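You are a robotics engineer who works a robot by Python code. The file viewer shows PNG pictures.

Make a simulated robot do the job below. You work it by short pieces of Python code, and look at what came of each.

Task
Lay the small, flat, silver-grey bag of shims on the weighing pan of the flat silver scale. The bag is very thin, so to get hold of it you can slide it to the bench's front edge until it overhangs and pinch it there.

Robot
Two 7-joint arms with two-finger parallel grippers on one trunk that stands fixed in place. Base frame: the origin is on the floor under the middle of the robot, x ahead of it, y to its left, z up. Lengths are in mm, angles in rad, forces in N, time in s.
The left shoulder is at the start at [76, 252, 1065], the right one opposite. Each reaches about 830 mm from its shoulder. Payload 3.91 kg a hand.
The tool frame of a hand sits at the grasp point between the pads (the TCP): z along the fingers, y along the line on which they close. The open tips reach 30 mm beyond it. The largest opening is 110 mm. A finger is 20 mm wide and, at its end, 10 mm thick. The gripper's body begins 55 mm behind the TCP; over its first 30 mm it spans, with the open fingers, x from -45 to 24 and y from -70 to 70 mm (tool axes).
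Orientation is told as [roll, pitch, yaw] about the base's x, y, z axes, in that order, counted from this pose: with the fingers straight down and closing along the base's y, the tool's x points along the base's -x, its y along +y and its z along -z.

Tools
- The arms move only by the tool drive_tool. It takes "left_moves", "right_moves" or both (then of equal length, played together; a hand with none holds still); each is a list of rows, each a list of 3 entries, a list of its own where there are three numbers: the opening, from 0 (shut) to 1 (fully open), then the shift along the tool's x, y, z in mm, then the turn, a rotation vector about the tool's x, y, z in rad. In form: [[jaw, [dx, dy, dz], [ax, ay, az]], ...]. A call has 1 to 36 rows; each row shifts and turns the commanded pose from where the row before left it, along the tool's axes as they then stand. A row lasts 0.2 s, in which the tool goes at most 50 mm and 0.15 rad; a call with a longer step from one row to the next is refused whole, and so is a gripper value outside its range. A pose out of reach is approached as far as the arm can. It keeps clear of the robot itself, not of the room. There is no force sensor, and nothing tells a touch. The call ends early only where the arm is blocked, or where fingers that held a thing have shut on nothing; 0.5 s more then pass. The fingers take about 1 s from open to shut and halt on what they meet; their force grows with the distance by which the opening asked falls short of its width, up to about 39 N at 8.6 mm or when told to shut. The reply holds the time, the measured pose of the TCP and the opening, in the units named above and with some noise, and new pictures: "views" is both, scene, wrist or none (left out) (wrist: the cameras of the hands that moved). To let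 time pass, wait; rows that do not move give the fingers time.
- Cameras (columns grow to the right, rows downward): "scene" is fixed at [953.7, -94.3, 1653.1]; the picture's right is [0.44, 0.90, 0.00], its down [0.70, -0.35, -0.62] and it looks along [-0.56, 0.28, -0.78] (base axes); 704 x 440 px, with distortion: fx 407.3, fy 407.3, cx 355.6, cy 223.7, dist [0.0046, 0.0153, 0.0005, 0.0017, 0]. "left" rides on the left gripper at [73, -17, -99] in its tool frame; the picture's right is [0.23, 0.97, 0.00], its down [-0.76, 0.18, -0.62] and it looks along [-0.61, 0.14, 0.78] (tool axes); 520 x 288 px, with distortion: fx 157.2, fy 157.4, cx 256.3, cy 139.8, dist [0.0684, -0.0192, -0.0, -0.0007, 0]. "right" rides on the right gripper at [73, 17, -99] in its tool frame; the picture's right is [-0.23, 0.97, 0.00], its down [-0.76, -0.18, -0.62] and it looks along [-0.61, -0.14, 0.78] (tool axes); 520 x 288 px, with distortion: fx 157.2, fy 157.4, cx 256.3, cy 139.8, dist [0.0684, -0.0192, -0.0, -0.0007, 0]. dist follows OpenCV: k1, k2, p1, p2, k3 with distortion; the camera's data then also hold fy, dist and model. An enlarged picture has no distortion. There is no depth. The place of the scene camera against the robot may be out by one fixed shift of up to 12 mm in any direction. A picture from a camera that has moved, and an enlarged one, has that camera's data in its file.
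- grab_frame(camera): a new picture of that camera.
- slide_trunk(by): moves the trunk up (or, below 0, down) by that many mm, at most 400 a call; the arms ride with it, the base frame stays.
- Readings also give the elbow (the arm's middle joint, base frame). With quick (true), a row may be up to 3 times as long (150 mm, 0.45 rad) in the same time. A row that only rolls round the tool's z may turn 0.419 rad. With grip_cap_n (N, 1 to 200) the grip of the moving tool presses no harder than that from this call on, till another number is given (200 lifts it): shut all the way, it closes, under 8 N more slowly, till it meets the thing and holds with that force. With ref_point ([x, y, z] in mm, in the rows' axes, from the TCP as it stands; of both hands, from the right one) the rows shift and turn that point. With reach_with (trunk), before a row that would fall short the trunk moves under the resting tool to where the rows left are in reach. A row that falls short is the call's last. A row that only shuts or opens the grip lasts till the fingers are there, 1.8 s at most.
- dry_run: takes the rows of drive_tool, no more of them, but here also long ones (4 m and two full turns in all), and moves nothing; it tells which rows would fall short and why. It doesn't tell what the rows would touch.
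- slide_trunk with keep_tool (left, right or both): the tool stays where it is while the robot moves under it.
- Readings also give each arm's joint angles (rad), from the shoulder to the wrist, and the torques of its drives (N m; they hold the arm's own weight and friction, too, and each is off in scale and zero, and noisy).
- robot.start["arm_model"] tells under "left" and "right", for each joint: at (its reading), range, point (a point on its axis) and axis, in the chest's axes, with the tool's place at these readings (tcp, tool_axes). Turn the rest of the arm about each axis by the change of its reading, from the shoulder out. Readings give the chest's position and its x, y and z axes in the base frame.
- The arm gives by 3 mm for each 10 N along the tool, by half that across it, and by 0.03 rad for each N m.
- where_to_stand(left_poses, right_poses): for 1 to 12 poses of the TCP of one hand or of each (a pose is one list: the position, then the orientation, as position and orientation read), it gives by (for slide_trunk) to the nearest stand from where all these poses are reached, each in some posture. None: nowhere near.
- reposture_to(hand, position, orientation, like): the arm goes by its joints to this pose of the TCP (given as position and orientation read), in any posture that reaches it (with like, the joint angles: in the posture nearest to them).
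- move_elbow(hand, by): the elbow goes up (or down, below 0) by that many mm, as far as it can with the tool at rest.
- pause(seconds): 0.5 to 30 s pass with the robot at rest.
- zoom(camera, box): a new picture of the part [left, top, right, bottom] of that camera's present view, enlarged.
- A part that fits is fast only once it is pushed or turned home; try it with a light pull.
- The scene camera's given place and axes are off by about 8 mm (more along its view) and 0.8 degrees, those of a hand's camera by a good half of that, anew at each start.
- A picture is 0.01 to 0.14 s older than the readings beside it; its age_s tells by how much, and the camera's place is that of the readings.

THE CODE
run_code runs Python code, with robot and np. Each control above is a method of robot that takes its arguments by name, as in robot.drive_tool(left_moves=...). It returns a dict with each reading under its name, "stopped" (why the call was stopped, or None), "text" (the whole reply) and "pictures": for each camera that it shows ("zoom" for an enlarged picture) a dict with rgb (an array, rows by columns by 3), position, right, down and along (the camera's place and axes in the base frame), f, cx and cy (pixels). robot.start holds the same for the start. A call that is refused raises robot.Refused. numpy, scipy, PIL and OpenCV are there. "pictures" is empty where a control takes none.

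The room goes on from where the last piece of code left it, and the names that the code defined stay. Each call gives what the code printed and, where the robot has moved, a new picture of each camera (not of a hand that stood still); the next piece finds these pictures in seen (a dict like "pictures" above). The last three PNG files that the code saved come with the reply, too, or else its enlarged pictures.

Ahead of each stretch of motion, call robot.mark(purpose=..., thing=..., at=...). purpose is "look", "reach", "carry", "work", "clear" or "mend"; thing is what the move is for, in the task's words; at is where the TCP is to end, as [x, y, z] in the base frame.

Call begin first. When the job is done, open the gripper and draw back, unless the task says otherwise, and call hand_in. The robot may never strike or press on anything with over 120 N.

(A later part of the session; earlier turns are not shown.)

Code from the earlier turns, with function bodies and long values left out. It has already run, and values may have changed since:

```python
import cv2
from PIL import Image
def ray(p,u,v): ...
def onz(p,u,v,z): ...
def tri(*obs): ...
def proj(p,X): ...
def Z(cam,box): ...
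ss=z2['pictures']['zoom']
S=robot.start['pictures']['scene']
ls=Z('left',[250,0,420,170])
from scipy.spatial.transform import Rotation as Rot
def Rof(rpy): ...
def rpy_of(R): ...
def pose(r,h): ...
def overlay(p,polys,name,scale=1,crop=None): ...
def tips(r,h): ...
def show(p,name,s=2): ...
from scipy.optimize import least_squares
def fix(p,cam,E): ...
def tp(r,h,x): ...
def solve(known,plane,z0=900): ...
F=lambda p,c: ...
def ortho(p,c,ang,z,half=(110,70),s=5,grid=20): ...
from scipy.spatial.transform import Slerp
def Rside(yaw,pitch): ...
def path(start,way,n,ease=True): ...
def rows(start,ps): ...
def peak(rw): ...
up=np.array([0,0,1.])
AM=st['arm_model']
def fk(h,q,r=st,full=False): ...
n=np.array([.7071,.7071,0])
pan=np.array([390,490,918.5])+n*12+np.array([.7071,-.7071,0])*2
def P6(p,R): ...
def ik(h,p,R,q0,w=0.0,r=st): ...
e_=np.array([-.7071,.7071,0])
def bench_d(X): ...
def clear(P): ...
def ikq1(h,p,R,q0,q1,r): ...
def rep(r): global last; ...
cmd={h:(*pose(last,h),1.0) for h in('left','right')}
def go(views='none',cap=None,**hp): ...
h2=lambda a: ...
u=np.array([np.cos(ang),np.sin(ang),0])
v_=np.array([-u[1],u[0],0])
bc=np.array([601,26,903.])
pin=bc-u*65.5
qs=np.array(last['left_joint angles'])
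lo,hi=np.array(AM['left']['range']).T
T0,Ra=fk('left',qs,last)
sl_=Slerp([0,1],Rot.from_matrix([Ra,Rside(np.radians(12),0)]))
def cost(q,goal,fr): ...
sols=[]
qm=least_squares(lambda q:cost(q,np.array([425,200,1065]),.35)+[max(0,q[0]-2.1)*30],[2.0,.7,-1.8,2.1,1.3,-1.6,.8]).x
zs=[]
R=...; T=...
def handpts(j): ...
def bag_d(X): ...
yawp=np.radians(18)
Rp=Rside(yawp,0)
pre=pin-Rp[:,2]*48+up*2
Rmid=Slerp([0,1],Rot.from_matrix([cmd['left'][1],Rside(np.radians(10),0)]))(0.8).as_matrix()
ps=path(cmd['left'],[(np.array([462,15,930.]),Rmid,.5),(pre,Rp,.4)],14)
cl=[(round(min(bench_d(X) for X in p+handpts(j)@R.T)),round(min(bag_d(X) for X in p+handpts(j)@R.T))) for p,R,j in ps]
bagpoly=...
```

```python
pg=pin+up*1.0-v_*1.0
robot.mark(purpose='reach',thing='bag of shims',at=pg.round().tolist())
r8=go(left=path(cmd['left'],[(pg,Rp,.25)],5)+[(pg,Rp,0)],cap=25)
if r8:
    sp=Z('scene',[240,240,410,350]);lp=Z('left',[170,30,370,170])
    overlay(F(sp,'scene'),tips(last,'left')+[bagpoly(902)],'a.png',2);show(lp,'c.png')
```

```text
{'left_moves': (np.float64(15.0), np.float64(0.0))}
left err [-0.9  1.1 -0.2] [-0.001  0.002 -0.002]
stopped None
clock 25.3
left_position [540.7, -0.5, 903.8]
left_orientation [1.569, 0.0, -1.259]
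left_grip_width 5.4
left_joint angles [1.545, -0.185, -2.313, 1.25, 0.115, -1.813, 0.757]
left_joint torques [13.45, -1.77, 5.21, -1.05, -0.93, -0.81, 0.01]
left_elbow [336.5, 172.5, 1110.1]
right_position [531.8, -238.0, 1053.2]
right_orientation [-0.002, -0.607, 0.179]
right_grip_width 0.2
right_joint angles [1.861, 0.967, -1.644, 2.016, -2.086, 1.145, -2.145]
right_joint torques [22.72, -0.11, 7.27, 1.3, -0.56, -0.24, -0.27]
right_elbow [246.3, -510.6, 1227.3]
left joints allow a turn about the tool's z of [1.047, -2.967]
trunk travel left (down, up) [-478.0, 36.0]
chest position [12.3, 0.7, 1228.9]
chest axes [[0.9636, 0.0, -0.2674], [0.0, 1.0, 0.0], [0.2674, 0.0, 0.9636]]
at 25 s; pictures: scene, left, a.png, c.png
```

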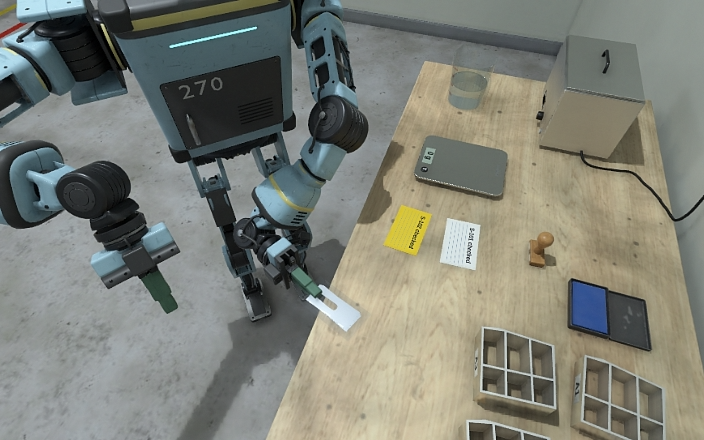

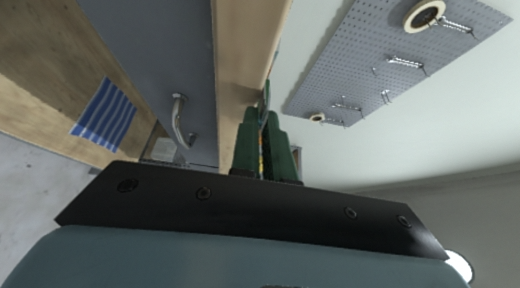

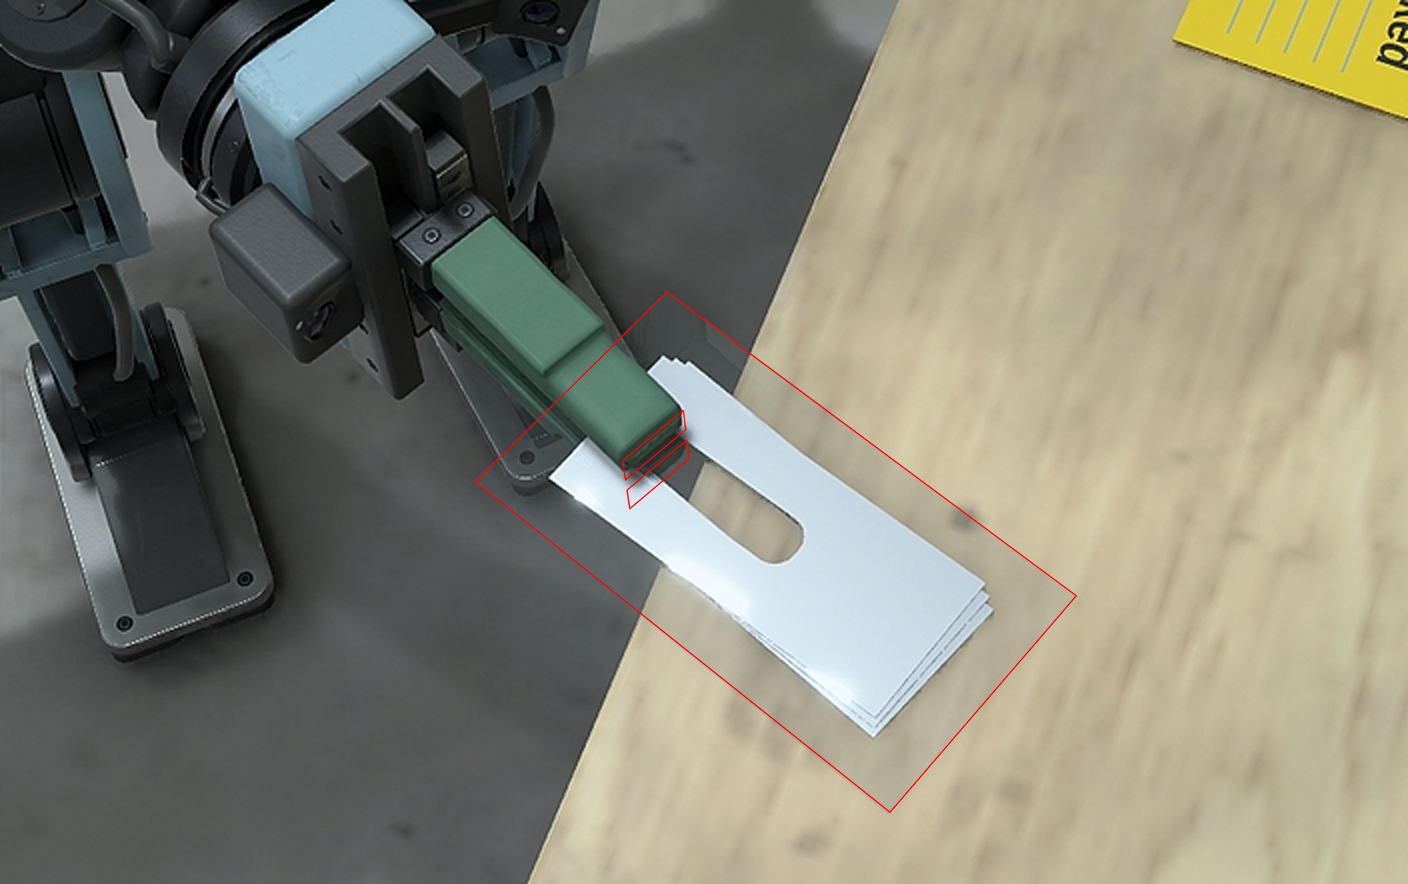

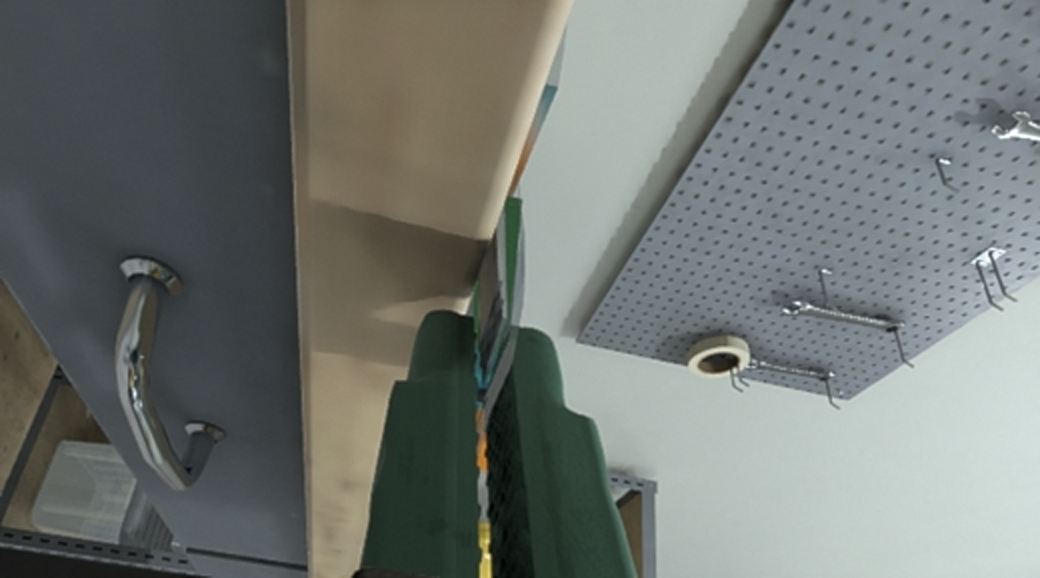

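```python
for a,b in [((209,238),(187,128)),((218,150),(277,60)),((255,157),(282,89)),((236,217),(219,125)),((200,208),(207,99))]: print(tri((F(ss,'scene'),*a),(F(ls,'left'),*b)))
s2=Z('scene',[390,110,530,220])
Image.fromarray(ortho(F(s2,'scene'),pan,np.pi/4,918.5,half=(150,110),s=4)).save('a.png')
t,R=pose(last,'left')
Bg=np.array([u,v_,up]).T
B_t=Rp.T@Bg; bc_t=Rp.T@(np.array([bc[0],bc[1],t[2]])-t); print(bc_t.round(1),pan)
def Rtool(psi,th): return Rot.from_euler('yz',[th,psi],degrees=True).as_matrix()@B_t.T
far_t=bc_t+B_t@np.array([67.5,0,-3]);near_t=bc_t+B_t@np.array([-67.5,0,-3])
def bagpts(): return np.array([bc_t+B_t@np.array([a*67.5,b*35.5,-3]) for a,b in((1,1),(1,-1),(-1,-1),(-1,1))])
for psi in(20,30,40):
    ud=np.array([np.cos(np.radians(psi)),np.sin(np.radians(psi)),0])
    Ra_=Rtool(psi,30);pa=pan+ud*67.5+up*2-Ra_@far_t
    way=[(pg+[-8,0,35],Rtool(23,3),0),(np.array([490,90,1020.]),Rtool(22,15),0),(pa+up*22,Ra_,0)]
    carry=path(cmd['left'],way,18)
    tail=[(pa,Ra_,0),(pan-ud*55+up*47,Rtool(psi,45),0),(pan-ud*100+up*47,Rtool(psi,45),0),(np.array([330,380,1070.]),Rtool(psi-10,50),0)]
    print(psi,pa.round(),robot.dry_run(left_moves=rows(cmd['left'],carry+tail))['text'])
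    q=np.array(last['left_joint angles']);out=[]
    for p,R,j in carry+tail:
        q,er,m=ik('left',p,R,q,w=3,r=last);out.append((q.round(2),fk('left',q,last,True)[2][3].round()))
    for o in out[8::4]+out[-2:]: print('   ',*o)
print([(round(min(bench_d(X) for X in p+handpts(.05)@R.T)),round(min(bench_d(X) for X in p+bagpts()@R.T))) for p,R,j in carry])
```

```text
(array([366.4, 387.2, 919.1]), [0.1, 0.1])
(array([298.2, 439.4, 918. ]), [1.0, 1.0])
(array([316.6, 455.1, 919.9]), [0.3, 0.3])
(array([356.9, 414.9, 917.8]), [0.9, 0.9])
(array([339.4, 397. , 917.5]), [1.0, 1.0])
[ 6.6  0.  65.5] [399.8994 497.071  918.5   ]
20 [356. 481. 990.] left hand would fall short: row 12, 13, 14, 15, 16, 17, 18, 19, 20, 22 (row 12: joint 4 at its end (1 is at the shoulder); short by 13.0 mm and 0.0 rad; the last pose is in reach with the trunk moved by -200.0 mm; with reach_with the robot looks for a place from which the rows are in reach)
    [ 1.97  0.55 -2.26  2.36  0.2  -1.86  0.73] [ 328.  406. 1242.]
    [ 2.04  1.17 -2.41  2.51 -0.09 -1.48  0.48] [ 181.  551. 1231.]
    [ 1.93  1.92 -2.13  2.46  0.05 -0.8  -0.05] [ -57.  574. 1200.]
    [ 1.79  1.99 -2.08  2.49  0.33 -0.77 -0.24] [ -80.  567. 1215.]
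    [ 1.79  1.99 -2.08  2.49  0.33 -0.77 -0.24] [ -80.  567. 1215.]
    [ 2.05  1.8  -1.77  2.51  1.1  -1.1  -0.63] [ -13.  583. 1208.]
30 [359. 474. 990.] left hand would fall short: row 13, 14, 15, 16, 17, 18, 19, 20, 21, 22 (row 13: joint 4 at its end (1 is at the shoulder); short by 29.0 mm and 0.017 rad; the last pose is in reach with the trunk moved by -200.0 mm; with reach_with the robot looks for a place from which the rows are in reach)
    [ 1.96  0.51 -2.24  2.33  0.26 -1.9   0.76] [ 334.  394. 1241.]
    [ 2.03  1.04 -2.39  2.51  0.03 -1.66  0.6 ] [ 218.  530. 1238.]
    [ 1.99  1.8  -2.22  2.51  0.01 -1.1   0.11] [ -17.  582. 1198.]
    [ 1.89  1.85 -2.19  2.51  0.25 -1.03  0.02] [ -37.  579. 1203.]
    [ 1.89  1.85 -2.19  2.51  0.25 -1.03  0.02] [ -37.  579. 1203.]
    [ 2.21  1.71 -1.92  2.51  1.02 -1.25 -0.39] [  17.  586. 1207.]
40 [364. 467. 990.] left hand would fall short: row 14, 15, 16, 17, 18, 21, 22 (row 14: joint 4 at its end (1 is at the shoulder); short by 35.0 mm and 0.035 rad; the last pose is in reach with the trunk moved by -250.0 mm; with reach_with the robot looks for a place from which the rows are in reach)
    [ 1.95  0.47 -2.22  2.3   0.31 -1.94  0.79] [ 339.  383. 1239.]
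    [ 2.04  0.94 -2.37  2.51  0.16 -1.8   0.71] [ 245.  509. 1245.]
    [ 2.03  1.63 -2.29  2.51  0.04 -1.39  0.29] [  38.  586. 1205.]
    [ 1.93  1.65 -2.24  2.51  0.25 -1.29  0.29] [  31.  586. 1205.]
    [ 1.93  1.65 -2.24  2.51  0.25 -1.29  0.29] [  31.  586. 1205.]
    [ 2.27  1.59 -2.    2.51  0.96 -1.4  -0.12] [  54.  586. 1220.]
[(10, 10), (29, 29), (55, 51), (79, 71), (95, 82), (93, 81), (89, 78), (85, 75), (82, 71), (80, 68), (80, 65), (81, 62), (82, 58), (83, 54), (83, 51), (83, 46), (83, 43), (83, 41)]
at 25 s; pictures: scene, a.png
```

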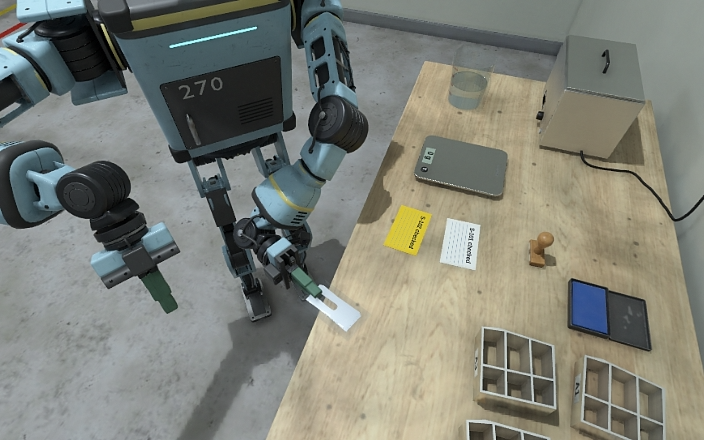

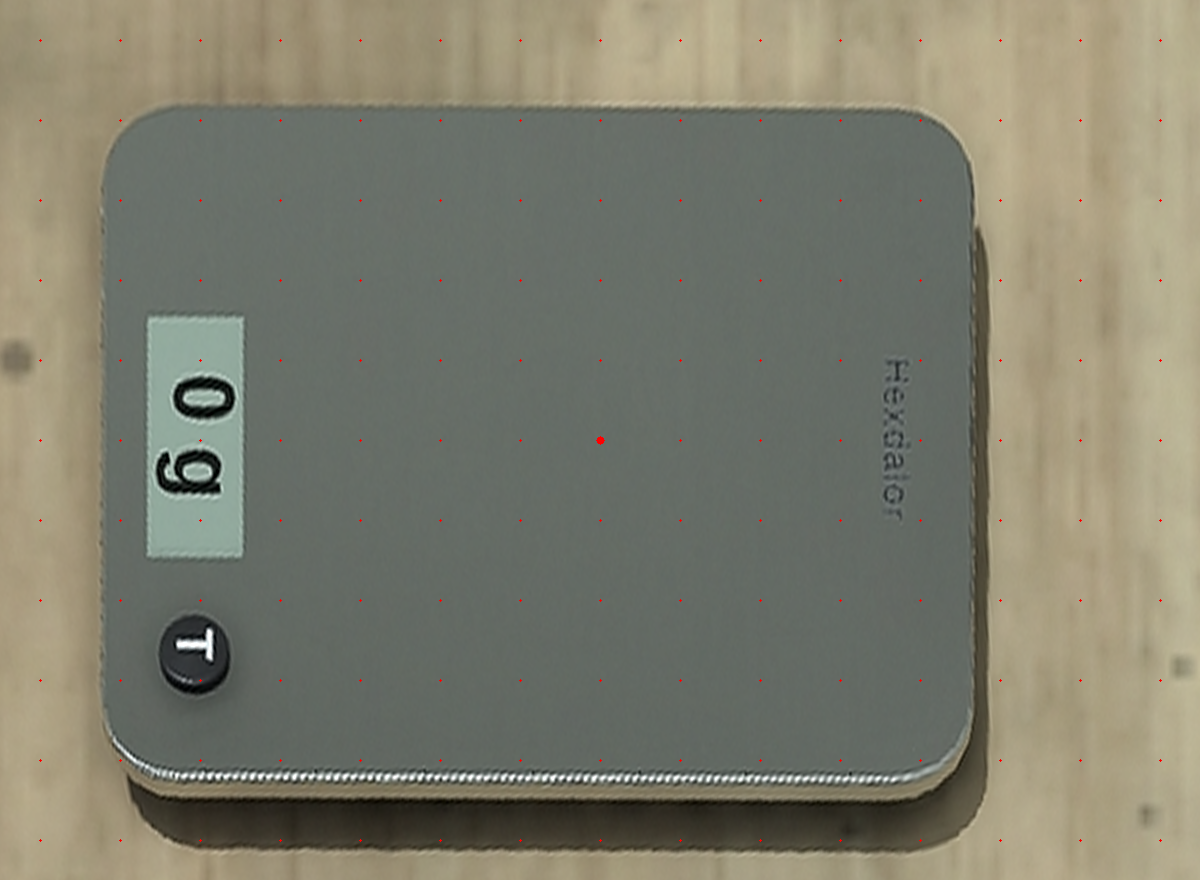

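```python
sh_=fk('left',np.array(last['left_joint angles']),last,True)[2][1]
P=fk('left',np.array([2,1,-2,2.51,0,-1,0]),last,True)[2];print('min',np.linalg.norm(P[5]-P[1]))
print('stamp',onz(F(S,'scene'),536,255,900).round())
def plan(psi,th2=40):
    ud=np.array([np.cos(np.radians(psi)),np.sin(np.radians(psi)),0])
    Ra_=Rtool(psi,30);pa=pan+ud*67.5+up*2-Ra_@far_t
    way=[(pg+[-6,2,35],Rtool(23,3),0),(np.array([510,110,1000.]),Rtool(20,14),0),(np.array([472,320,1012.]),Rtool(psi,23),0),(pa+up*20,Ra_,0)]
    carry=path(cmd['left'],way,19)
    Rb=Rtool(psi,th2)
    tail=[(pa,Ra_,0),(pan-ud*52+up*44,Rb,0),(pan-ud*92+up*44,Rb,0),(pan-ud*95+up*70,Rb,0),(pan-ud*75+up*130,Rtool(psi-10,30),0)]
    return carry,tail
for psi in(5,10,15,20):
    carry,tail=plan(psi)
    print(psi,robot.dry_run(left_moves=rows(cmd['left'],carry+tail))['text'][:170])
    print('   ',[round(np.linalg.norm(p-R[:,2]*190-sh_)) for p,R,j in carry+tail])
```

```text
min 256.9577366226057
stamp [685. 474. 900.]
5 every row is in reach
    [544, 522, 491, 452, 416, 387, 362, 341, 325, 314, 308, 307, 306, 305, 305, 306, 309, 313, 316, 324, 331, 310, 297, 313]
10 every row is in reach
    [544, 522, 491, 453, 417, 388, 364, 344, 327, 316, 308, 305, 302, 299, 297, 296, 297, 300, 302, 310, 319, 294, 281, 294]
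15 every row is in reach
    [544, 522, 492, 454, 417, 389, 367, 347, 331, 318, 310, 304, 299, 295, 290, 287, 287, 288, 289, 298, 308, 280, 266, 277]
20 left hand would fall short: row 23 (row 23: joint 4 at its end (1 is at the shoulder); short by 5.0 mm and 0.0 rad; another posture of the arm reaches the last pose; with
    [544, 523, 492, 455, 418, 390, 369, 351, 335, 322, 313, 305, 299, 293, 286, 281, 279, 278, 279, 288, 298, 268, 253, 261]
at 25 s; pictures: scene
```

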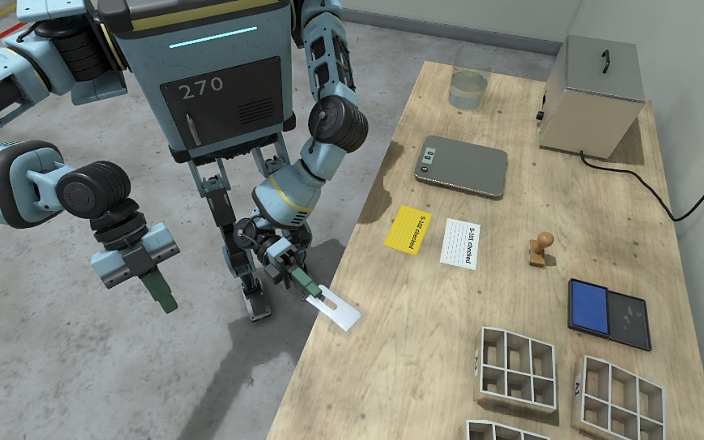

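```python
psi=12;ud=np.array([np.cos(np.radians(psi)),np.sin(np.radians(psi)),0])
carry,tail=plan(psi)
cl=[(round(min(bench_d(X) for X in p+handpts(.05)@R.T)),round(min(bench_d(X) for X in p+bagpts()@R.T))) for p,R,j in carry];print(cl)
robot.mark(purpose='carry',thing='bag of shims',at=tail[0][0].round().tolist())
r9=go(left=carry) if min(min(c) for c in cl[1:])>20 else None
if r9:
    t,R=pose(last,'left')
    sp=Z('scene',[380,95,540,215]);lp=Z('left',[170,0,370,140])
    overlay(F(sp,'scene'),tips(last,'left')+[t+(bagpts()+[0,2,0])@R.T],'a.png',2)
    sc_poly=[pan+n*a+e_*b for a,b in((93,83),(93,-83),(-60,-83),(-60,83))]
    overlay(F(lp,'left'),[t+bagpts()@R.T,sc_poly],'b.png',2)
```

```text
[(10, 11), (27, 29), (46, 44), (63, 57), (61, 64), (58, 64), (58, 64), (62, 63), (66, 62), (69, 61), (72, 59), (74, 56), (76, 54), (77, 51), (78, 49), (80, 46), (81, 43), (81, 41), (81, 39)]
{'left_moves': (np.float64(40.2), np.float64(0.053))}
left err [ 0.2 -2.2 -1. ] [ 0.001 -0.005 -0.004]
stopped None
clock 29.7
left_position [354.6, 485.5, 1008.8]
left_orientation [1.055, -0.052, -1.456]
left_grip_width 5.4
left_joint angles [1.787, 1.995, -2.009, 2.374, 0.091, -0.499, -0.157]
left_joint torques [1.6, -0.05, 6.33, 1.09, -0.57, 0.11, 0.09]
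left_elbow [-78.8, 567.9, 1219.5]
right_position [531.8, -238.0, 1053.0]
right_orientation [0.0, -0.607, 0.179]
right_grip_width 0.2
right_joint angles [1.864, 0.967, -1.642, 2.018, -2.084, 1.147, -2.145]
right_joint torques [22.11, -0.42, 6.9, 2.0, -0.51, -0.19, -0.25]
right_elbow [248.0, -508.7, 1224.3]
left joints allow a turn about the tool's z of [4.538, -4.363]
trunk travel left (down, up) [-478.0, 36.0]
chest position [12.8, 0.7, 1228.3]
chest axes [[0.9629, 0.0001, -0.2697], [-0.0001, 1.0, 0.0], [0.2697, 0.0001, 0.9629]]
at 30 s; pictures: scene, left, a.png, b.png
```

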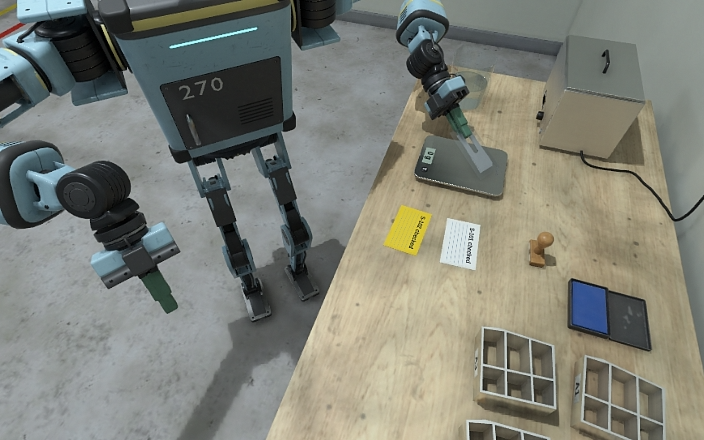

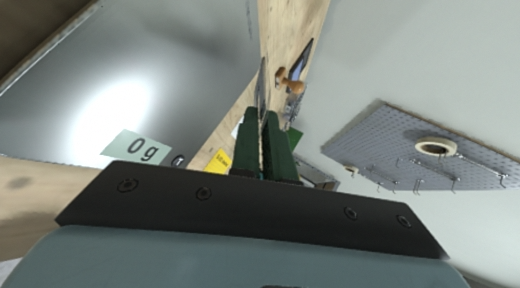

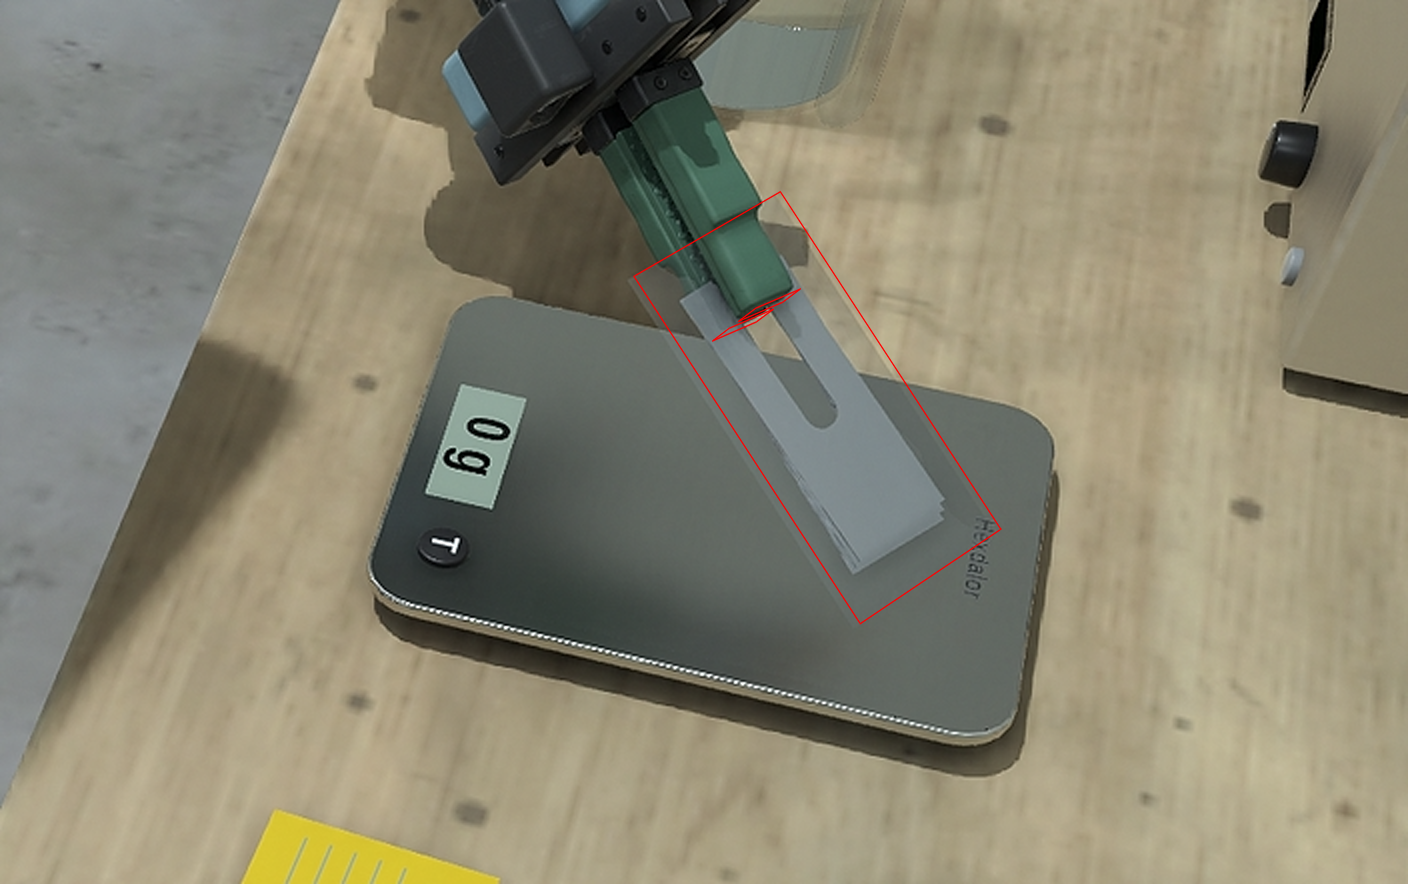

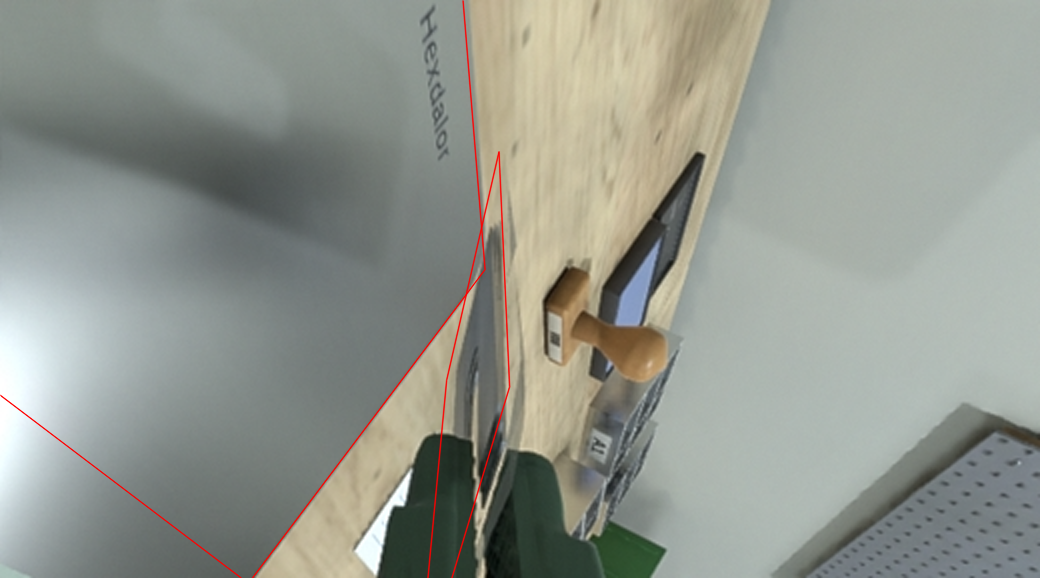

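```python
pa,Ra_,_=tail[0];pa=pa+[0,1.5,0.5]
Ff=pan+ud*67.5+[0,1.5,0];J=0.35;c_t=np.array([0,-J*55,-1.5])
def relpose(phi,th):
    R=Rtool(psi,th);ph=np.radians(phi);return (Ff-135*(np.cos(ph)*ud-np.sin(ph)*up)-R@c_t,R,J)
low=[relpose(*a) for a in((22,32),(19.5,35.5),(17,39),(15.3,41.3),(14.6,42))]
for p,R,j in [(pa,Ra_,J)]+low:
    H=p+handpts(j)@R.T;print(p.round(1),'finger',round(H[:24,2].min()-918.5,1),'body',round(H[24:,2].min()-918.5,1))
robot.mark(purpose='carry',thing='bag of shims',at=low[-1][0].round().tolist())
r10=go(left=[(pa+up*11,Ra_,0),(pa+up*4,Ra_,0),(pa,Ra_,0),(pa,Ra_,J)]+low)
if r10:
    sp=Z('scene',[380,95,540,215]);lp=Z('left',[80,20,360,190]);show(sp,'a.png');show(lp,'b.png')
```

```text
[354.4 489.2 990.3] finger 31.0 body 44.2
[354.7 488.8 984.6] finger 24.9 body 41.2
[353.6 488.6 978.4] finger 18.1 body 39.7
[352.7 488.4 972. ] finger 11.3 body 38.2
[352.1 488.3 967.6] finger 6.7 body 37.0
[351.9 488.2 965.8] finger 4.9 body 36.2
{'left_moves': (np.float64(8.6), np.float64(0.061))}
left err [0.3 0.  0.6] [-0.003 -0.001 -0.001]
stopped None
clock 31.9
left_position [352.2, 488.2, 966.4]
left_orientation [0.841, -0.073, -1.44]
left_grip_width 38.6
left_joint angles [1.593, 1.892, -1.873, 2.299, 0.375, -0.518, -0.297]
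left_joint torques [1.84, 1.68, 6.63, 0.65, -0.32, 0.22, -0.05]
left_elbow [-47.0, 577.5, 1238.6]
right_position [531.8, -238.0, 1053.0]
right_orientation [-0.002, -0.607, 0.179]
right_grip_width 0.2
right_joint angles [1.864, 0.967, -1.642, 2.018, -2.084, 1.147, -2.145]
right_joint torques [22.28, 0.15, 7.04, 1.48, -0.5, -0.23, -0.23]
right_elbow [248.0, -508.7, 1224.3]
left joints allow a turn about the tool's z of [4.712, -4.363]
trunk travel left (down, up) [-478.0, 36.0]
chest position [12.8, 0.7, 1228.3]
chest axes [[0.963, 0.0, -0.2696], [0.0, 1.0, 0.0], [0.2696, 0.0, 0.963]]
at 32 s; pictures: scene, left, a.png, b.png
```

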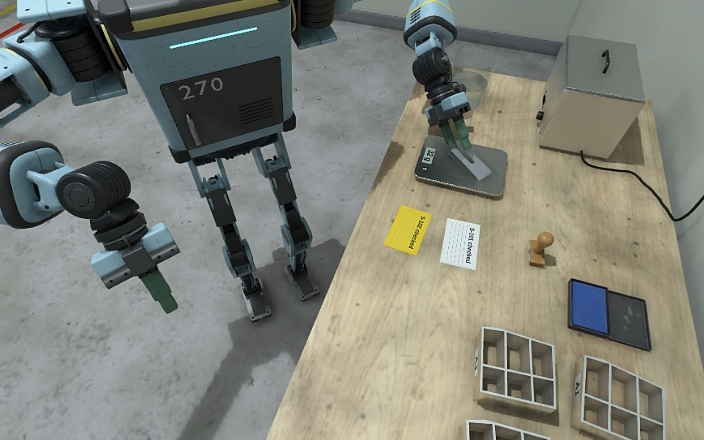

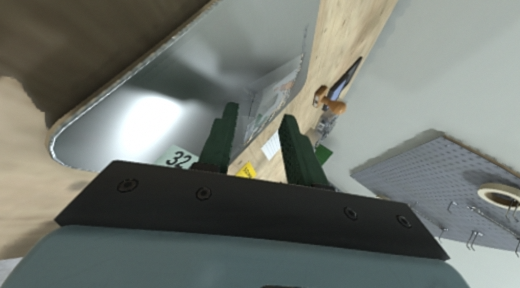

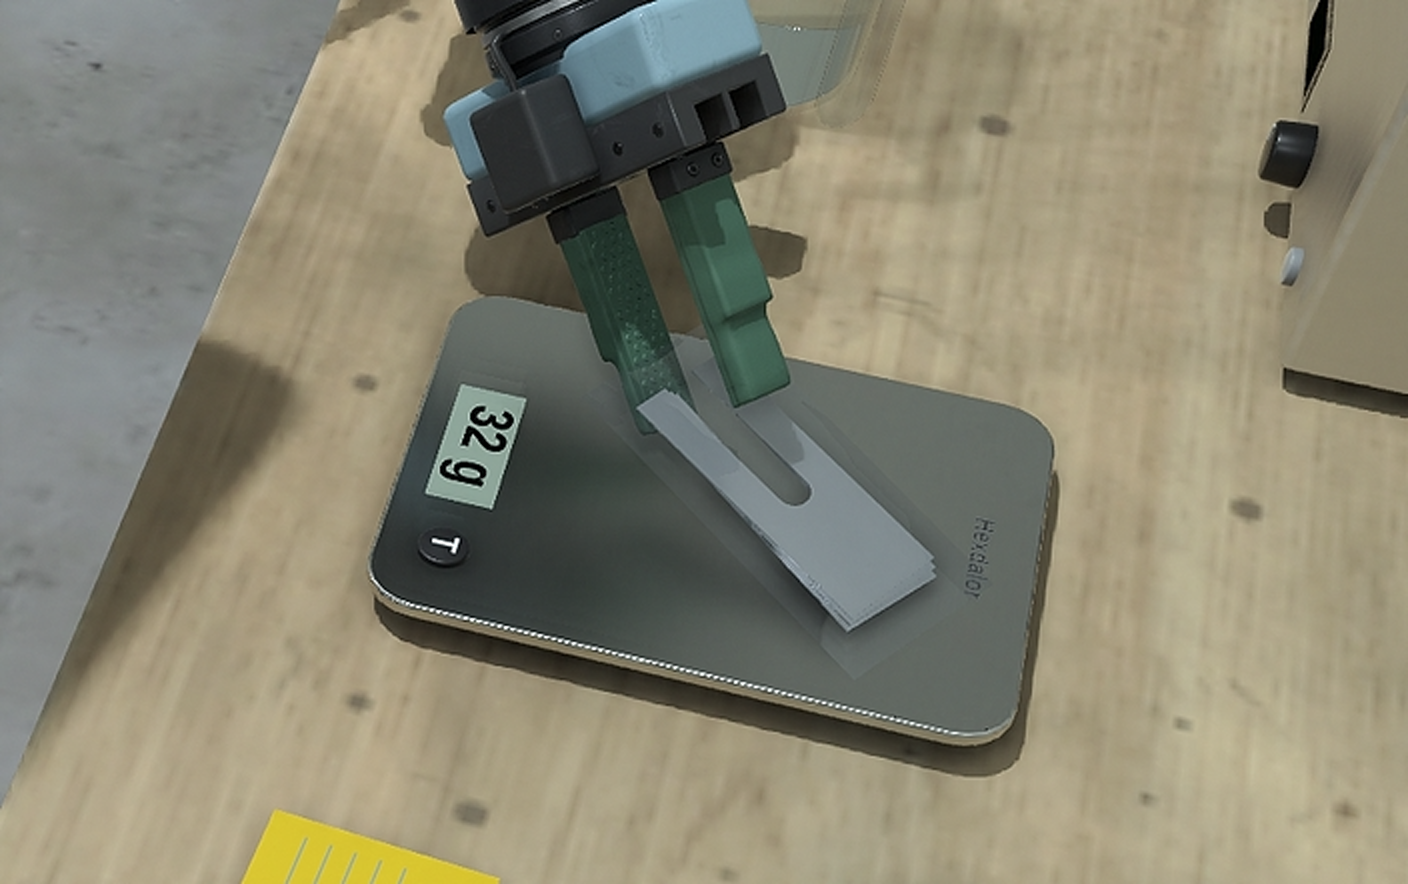

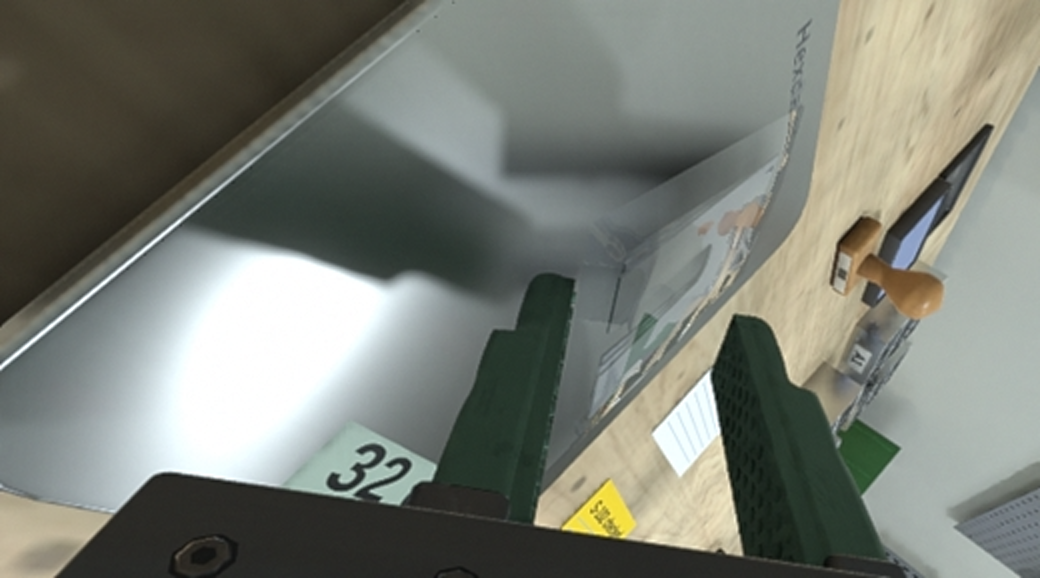

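```python
p,R,_=cmd['left'];pe=p-ud*42-up*1.5
robot.mark(purpose='clear',thing='bag of shims',at=pe.round().tolist())
r11=go(left=path(cmd['left'],[(p-ud*15-up*1.5,R,J),(pe,R,J)],7))
if r11:
    sp=Z('scene',[380,95,540,215]);lp=Z('left',[80,20,360,190]);show(sp,'a.png');show(lp,'b.png')
```

```text
{'left_moves': (np.float64(8.1), np.float64(0.0))}
left err [-0.2 -0.5  0.1] [-0.001 -0.003 -0.001]
stopped None
clock 33.6
left_position [310.6, 479.0, 964.4]
left_orientation [0.843, -0.071, -1.44]
left_grip_width 38.5
left_joint angles [1.625, 2.007, -1.976, 2.395, 0.272, -0.508, -0.276]
left_joint torques [0.09, 2.08, 5.74, 1.04, -0.47, 0.4, -0.05]
left_elbow [-84.4, 564.1, 1237.1]
right_position [531.6, -238.0, 1053.0]
right_orientation [0.0, -0.607, 0.179]
right_grip_width 0.2
right_joint angles [1.859, 0.965, -1.646, 2.016, -2.086, 1.143, -2.145]
right_joint torques [23.36, 0.03, 7.22, 1.56, -0.54, -0.18, -0.24]
right_elbow [243.1, -510.0, 1228.6]
left joints allow a turn about the tool's z of [4.538, -4.363]
trunk travel left (down, up) [-478.0, 36.0]
chest position [11.9, 1.9, 1230.5]
chest axes [[0.964, 0.0, -0.266], [0.0, 1.0, 0.0], [0.266, 0.0, 0.964]]
at 34 s; pictures: scene, left, a.png, b.png
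```

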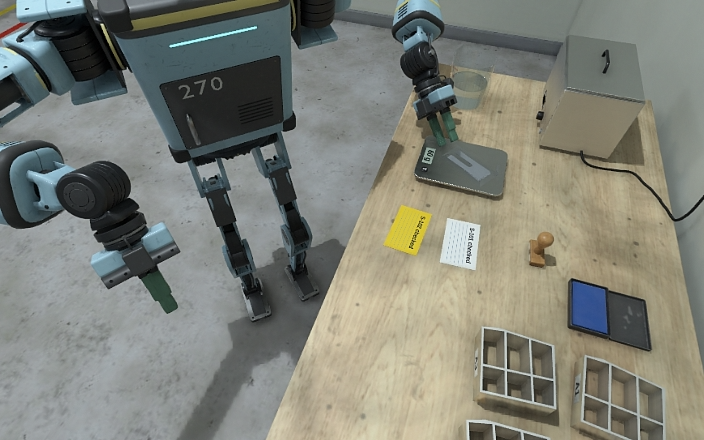

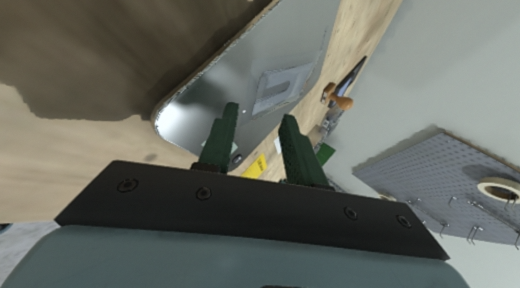

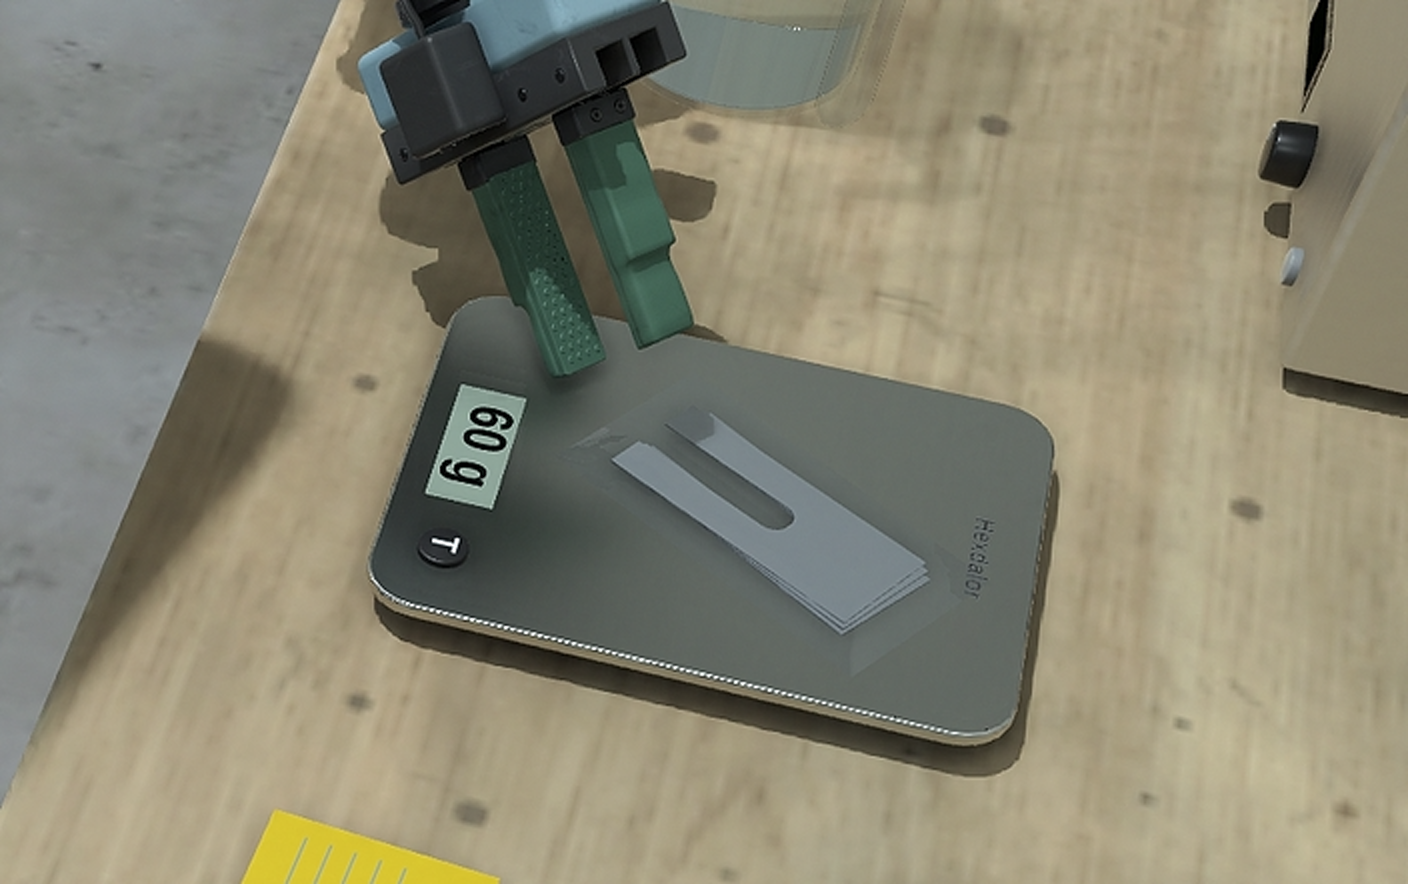

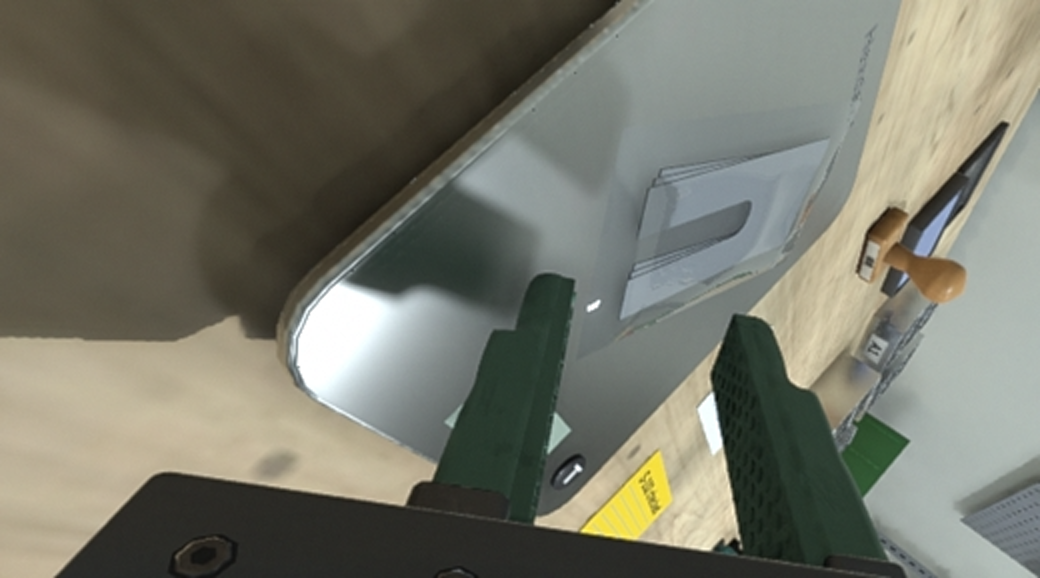

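```python
p,R,_=cmd['left'];pz=np.array([360,485,1110.])
robot.mark(purpose='clear',thing='bag of shims',at=pz.tolist())
pl=path(cmd['left'],[(p+up*35,R,.38),(pz,Rtool(5,28),1)],8)
r12=go(left=pl,right=[(cmd['right'][0],cmd['right'][1],(i+1)/8) for i in range(8)])
if r12:
    sp=Z('scene',[390,110,530,220]);Image.fromarray(ortho(F(sp,'scene'),pan,np.pi/4,919.5,half=(150,110),s=4)).save('a.png')
    now=robot.grab_frame(camera='scene')['pictures']['scene']
    Image.fromarray(np.vstack([S['rgb'],now['rgb']])).save('b.png')
```

```text
{'left_moves': (np.float64(26.4), np.float64(0.057)), 'right_moves': (np.float64(0.0), np.float64(0.0))}
left err [2.2 0.5 1. ] [ 0.002 -0.002 -0.002]
right err [1.7 2.1 3.3] [-0.002  0.004  0.003]
stopped None
clock 35.5
left_position [362.2, 485.5, 1111.0]
left_orientation [1.086, -0.047, -1.578]
left_grip_width 109.9
left_joint angles [1.415, 2.098, -1.398, 2.396, 0.681, -0.328, -0.52]
left_joint torques [1.35, 3.43, 6.68, -0.61, -0.37, 0.42, 0.1]
left_elbow [-97.3, 557.2, 1288.8]
right_position [531.7, -237.9, 1053.3]
right_orientation [-0.002, -0.607, 0.179]
right_grip_width 109.9
right_joint angles [1.861, 0.967, -1.644, 2.018, -2.087, 1.145, -2.145]
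right_joint torques [22.68, 0.22, 6.94, 1.34, -0.5, -0.22, -0.25]
right_elbow [243.1, -510.0, 1228.6]
left joints allow a turn about the tool's z of [4.712, -4.363]
right joints allow a turn about the tool's z of [5.934, -0.873]
trunk travel left (down, up) [-478.0, 36.0]
chest position [12.3, 2.0, 1230.1]
chest axes [[0.9636, 0.0, -0.2675], [0.0, 1.0, -0.0001], [0.2675, 0.0001, 0.9636]]
at 36 s; pictures: scene, right, left, a.png, b.png
```

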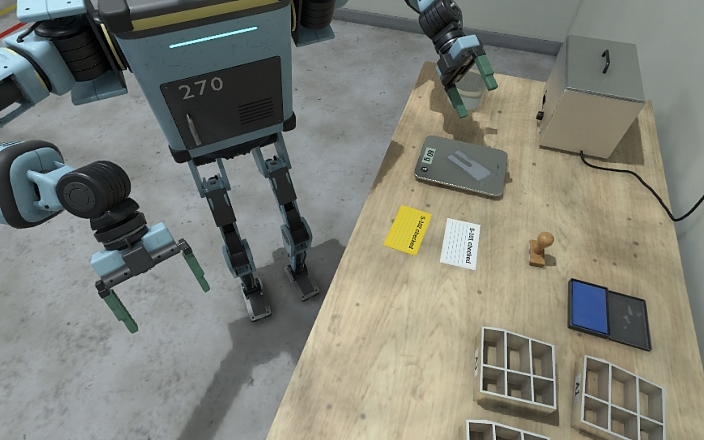

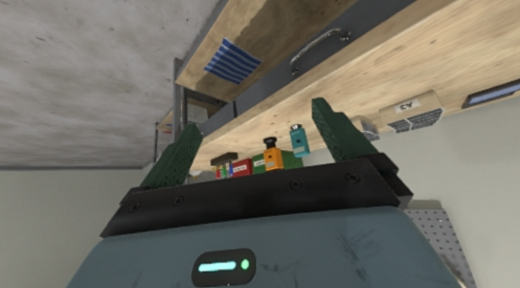

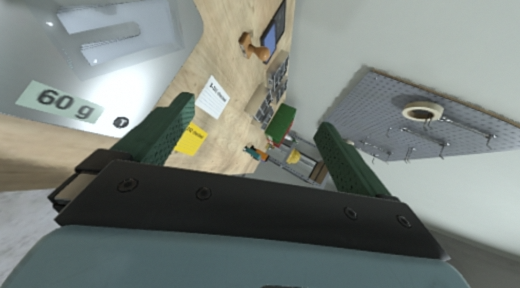

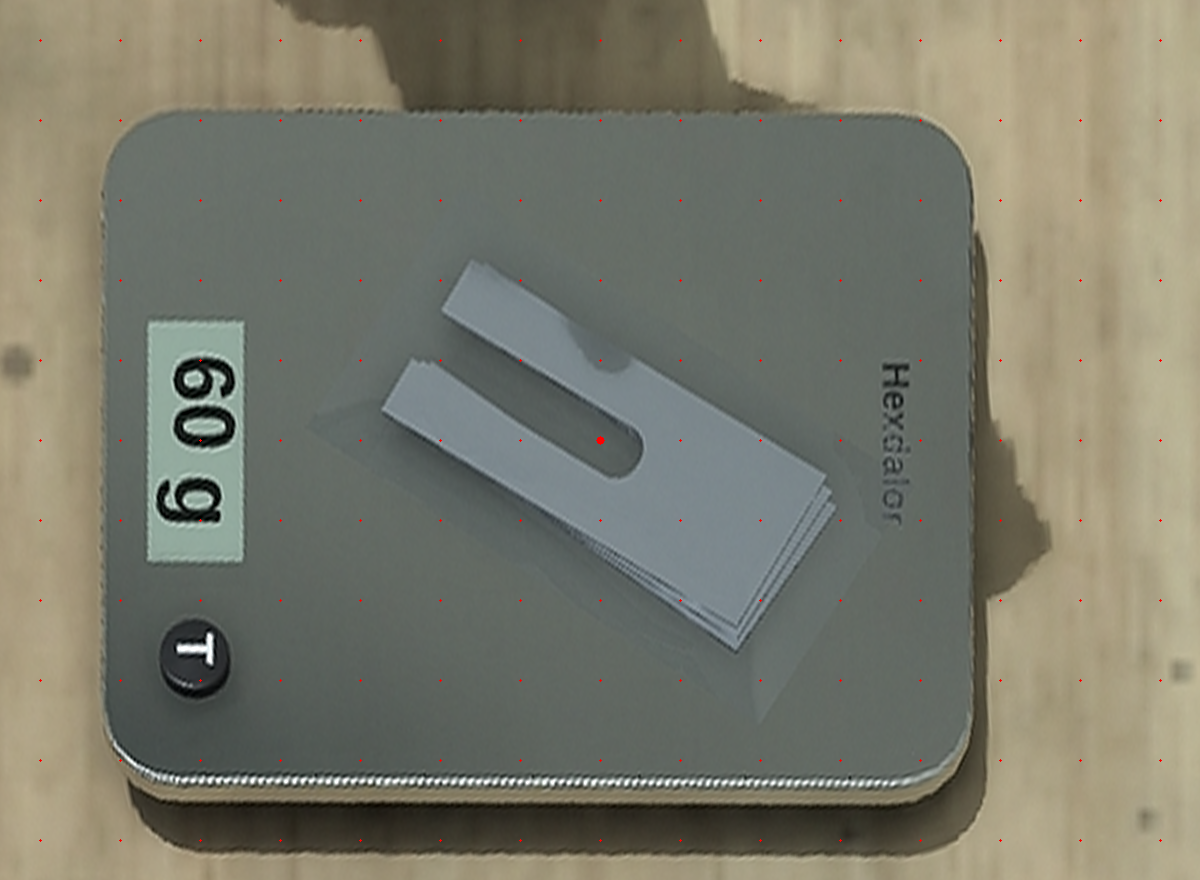

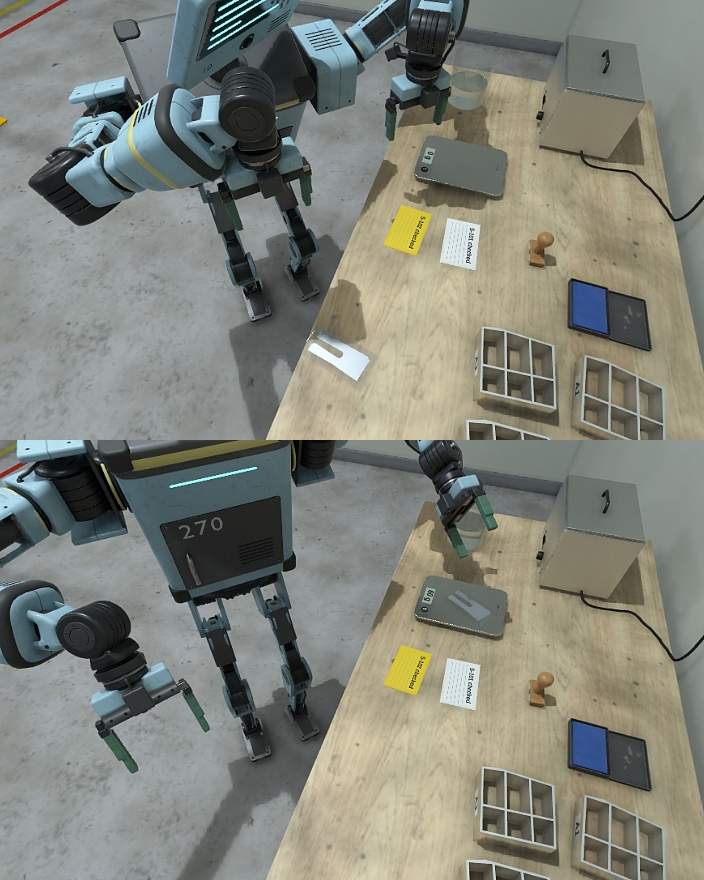

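Request:
hand_in()

```text
Handed in.
```

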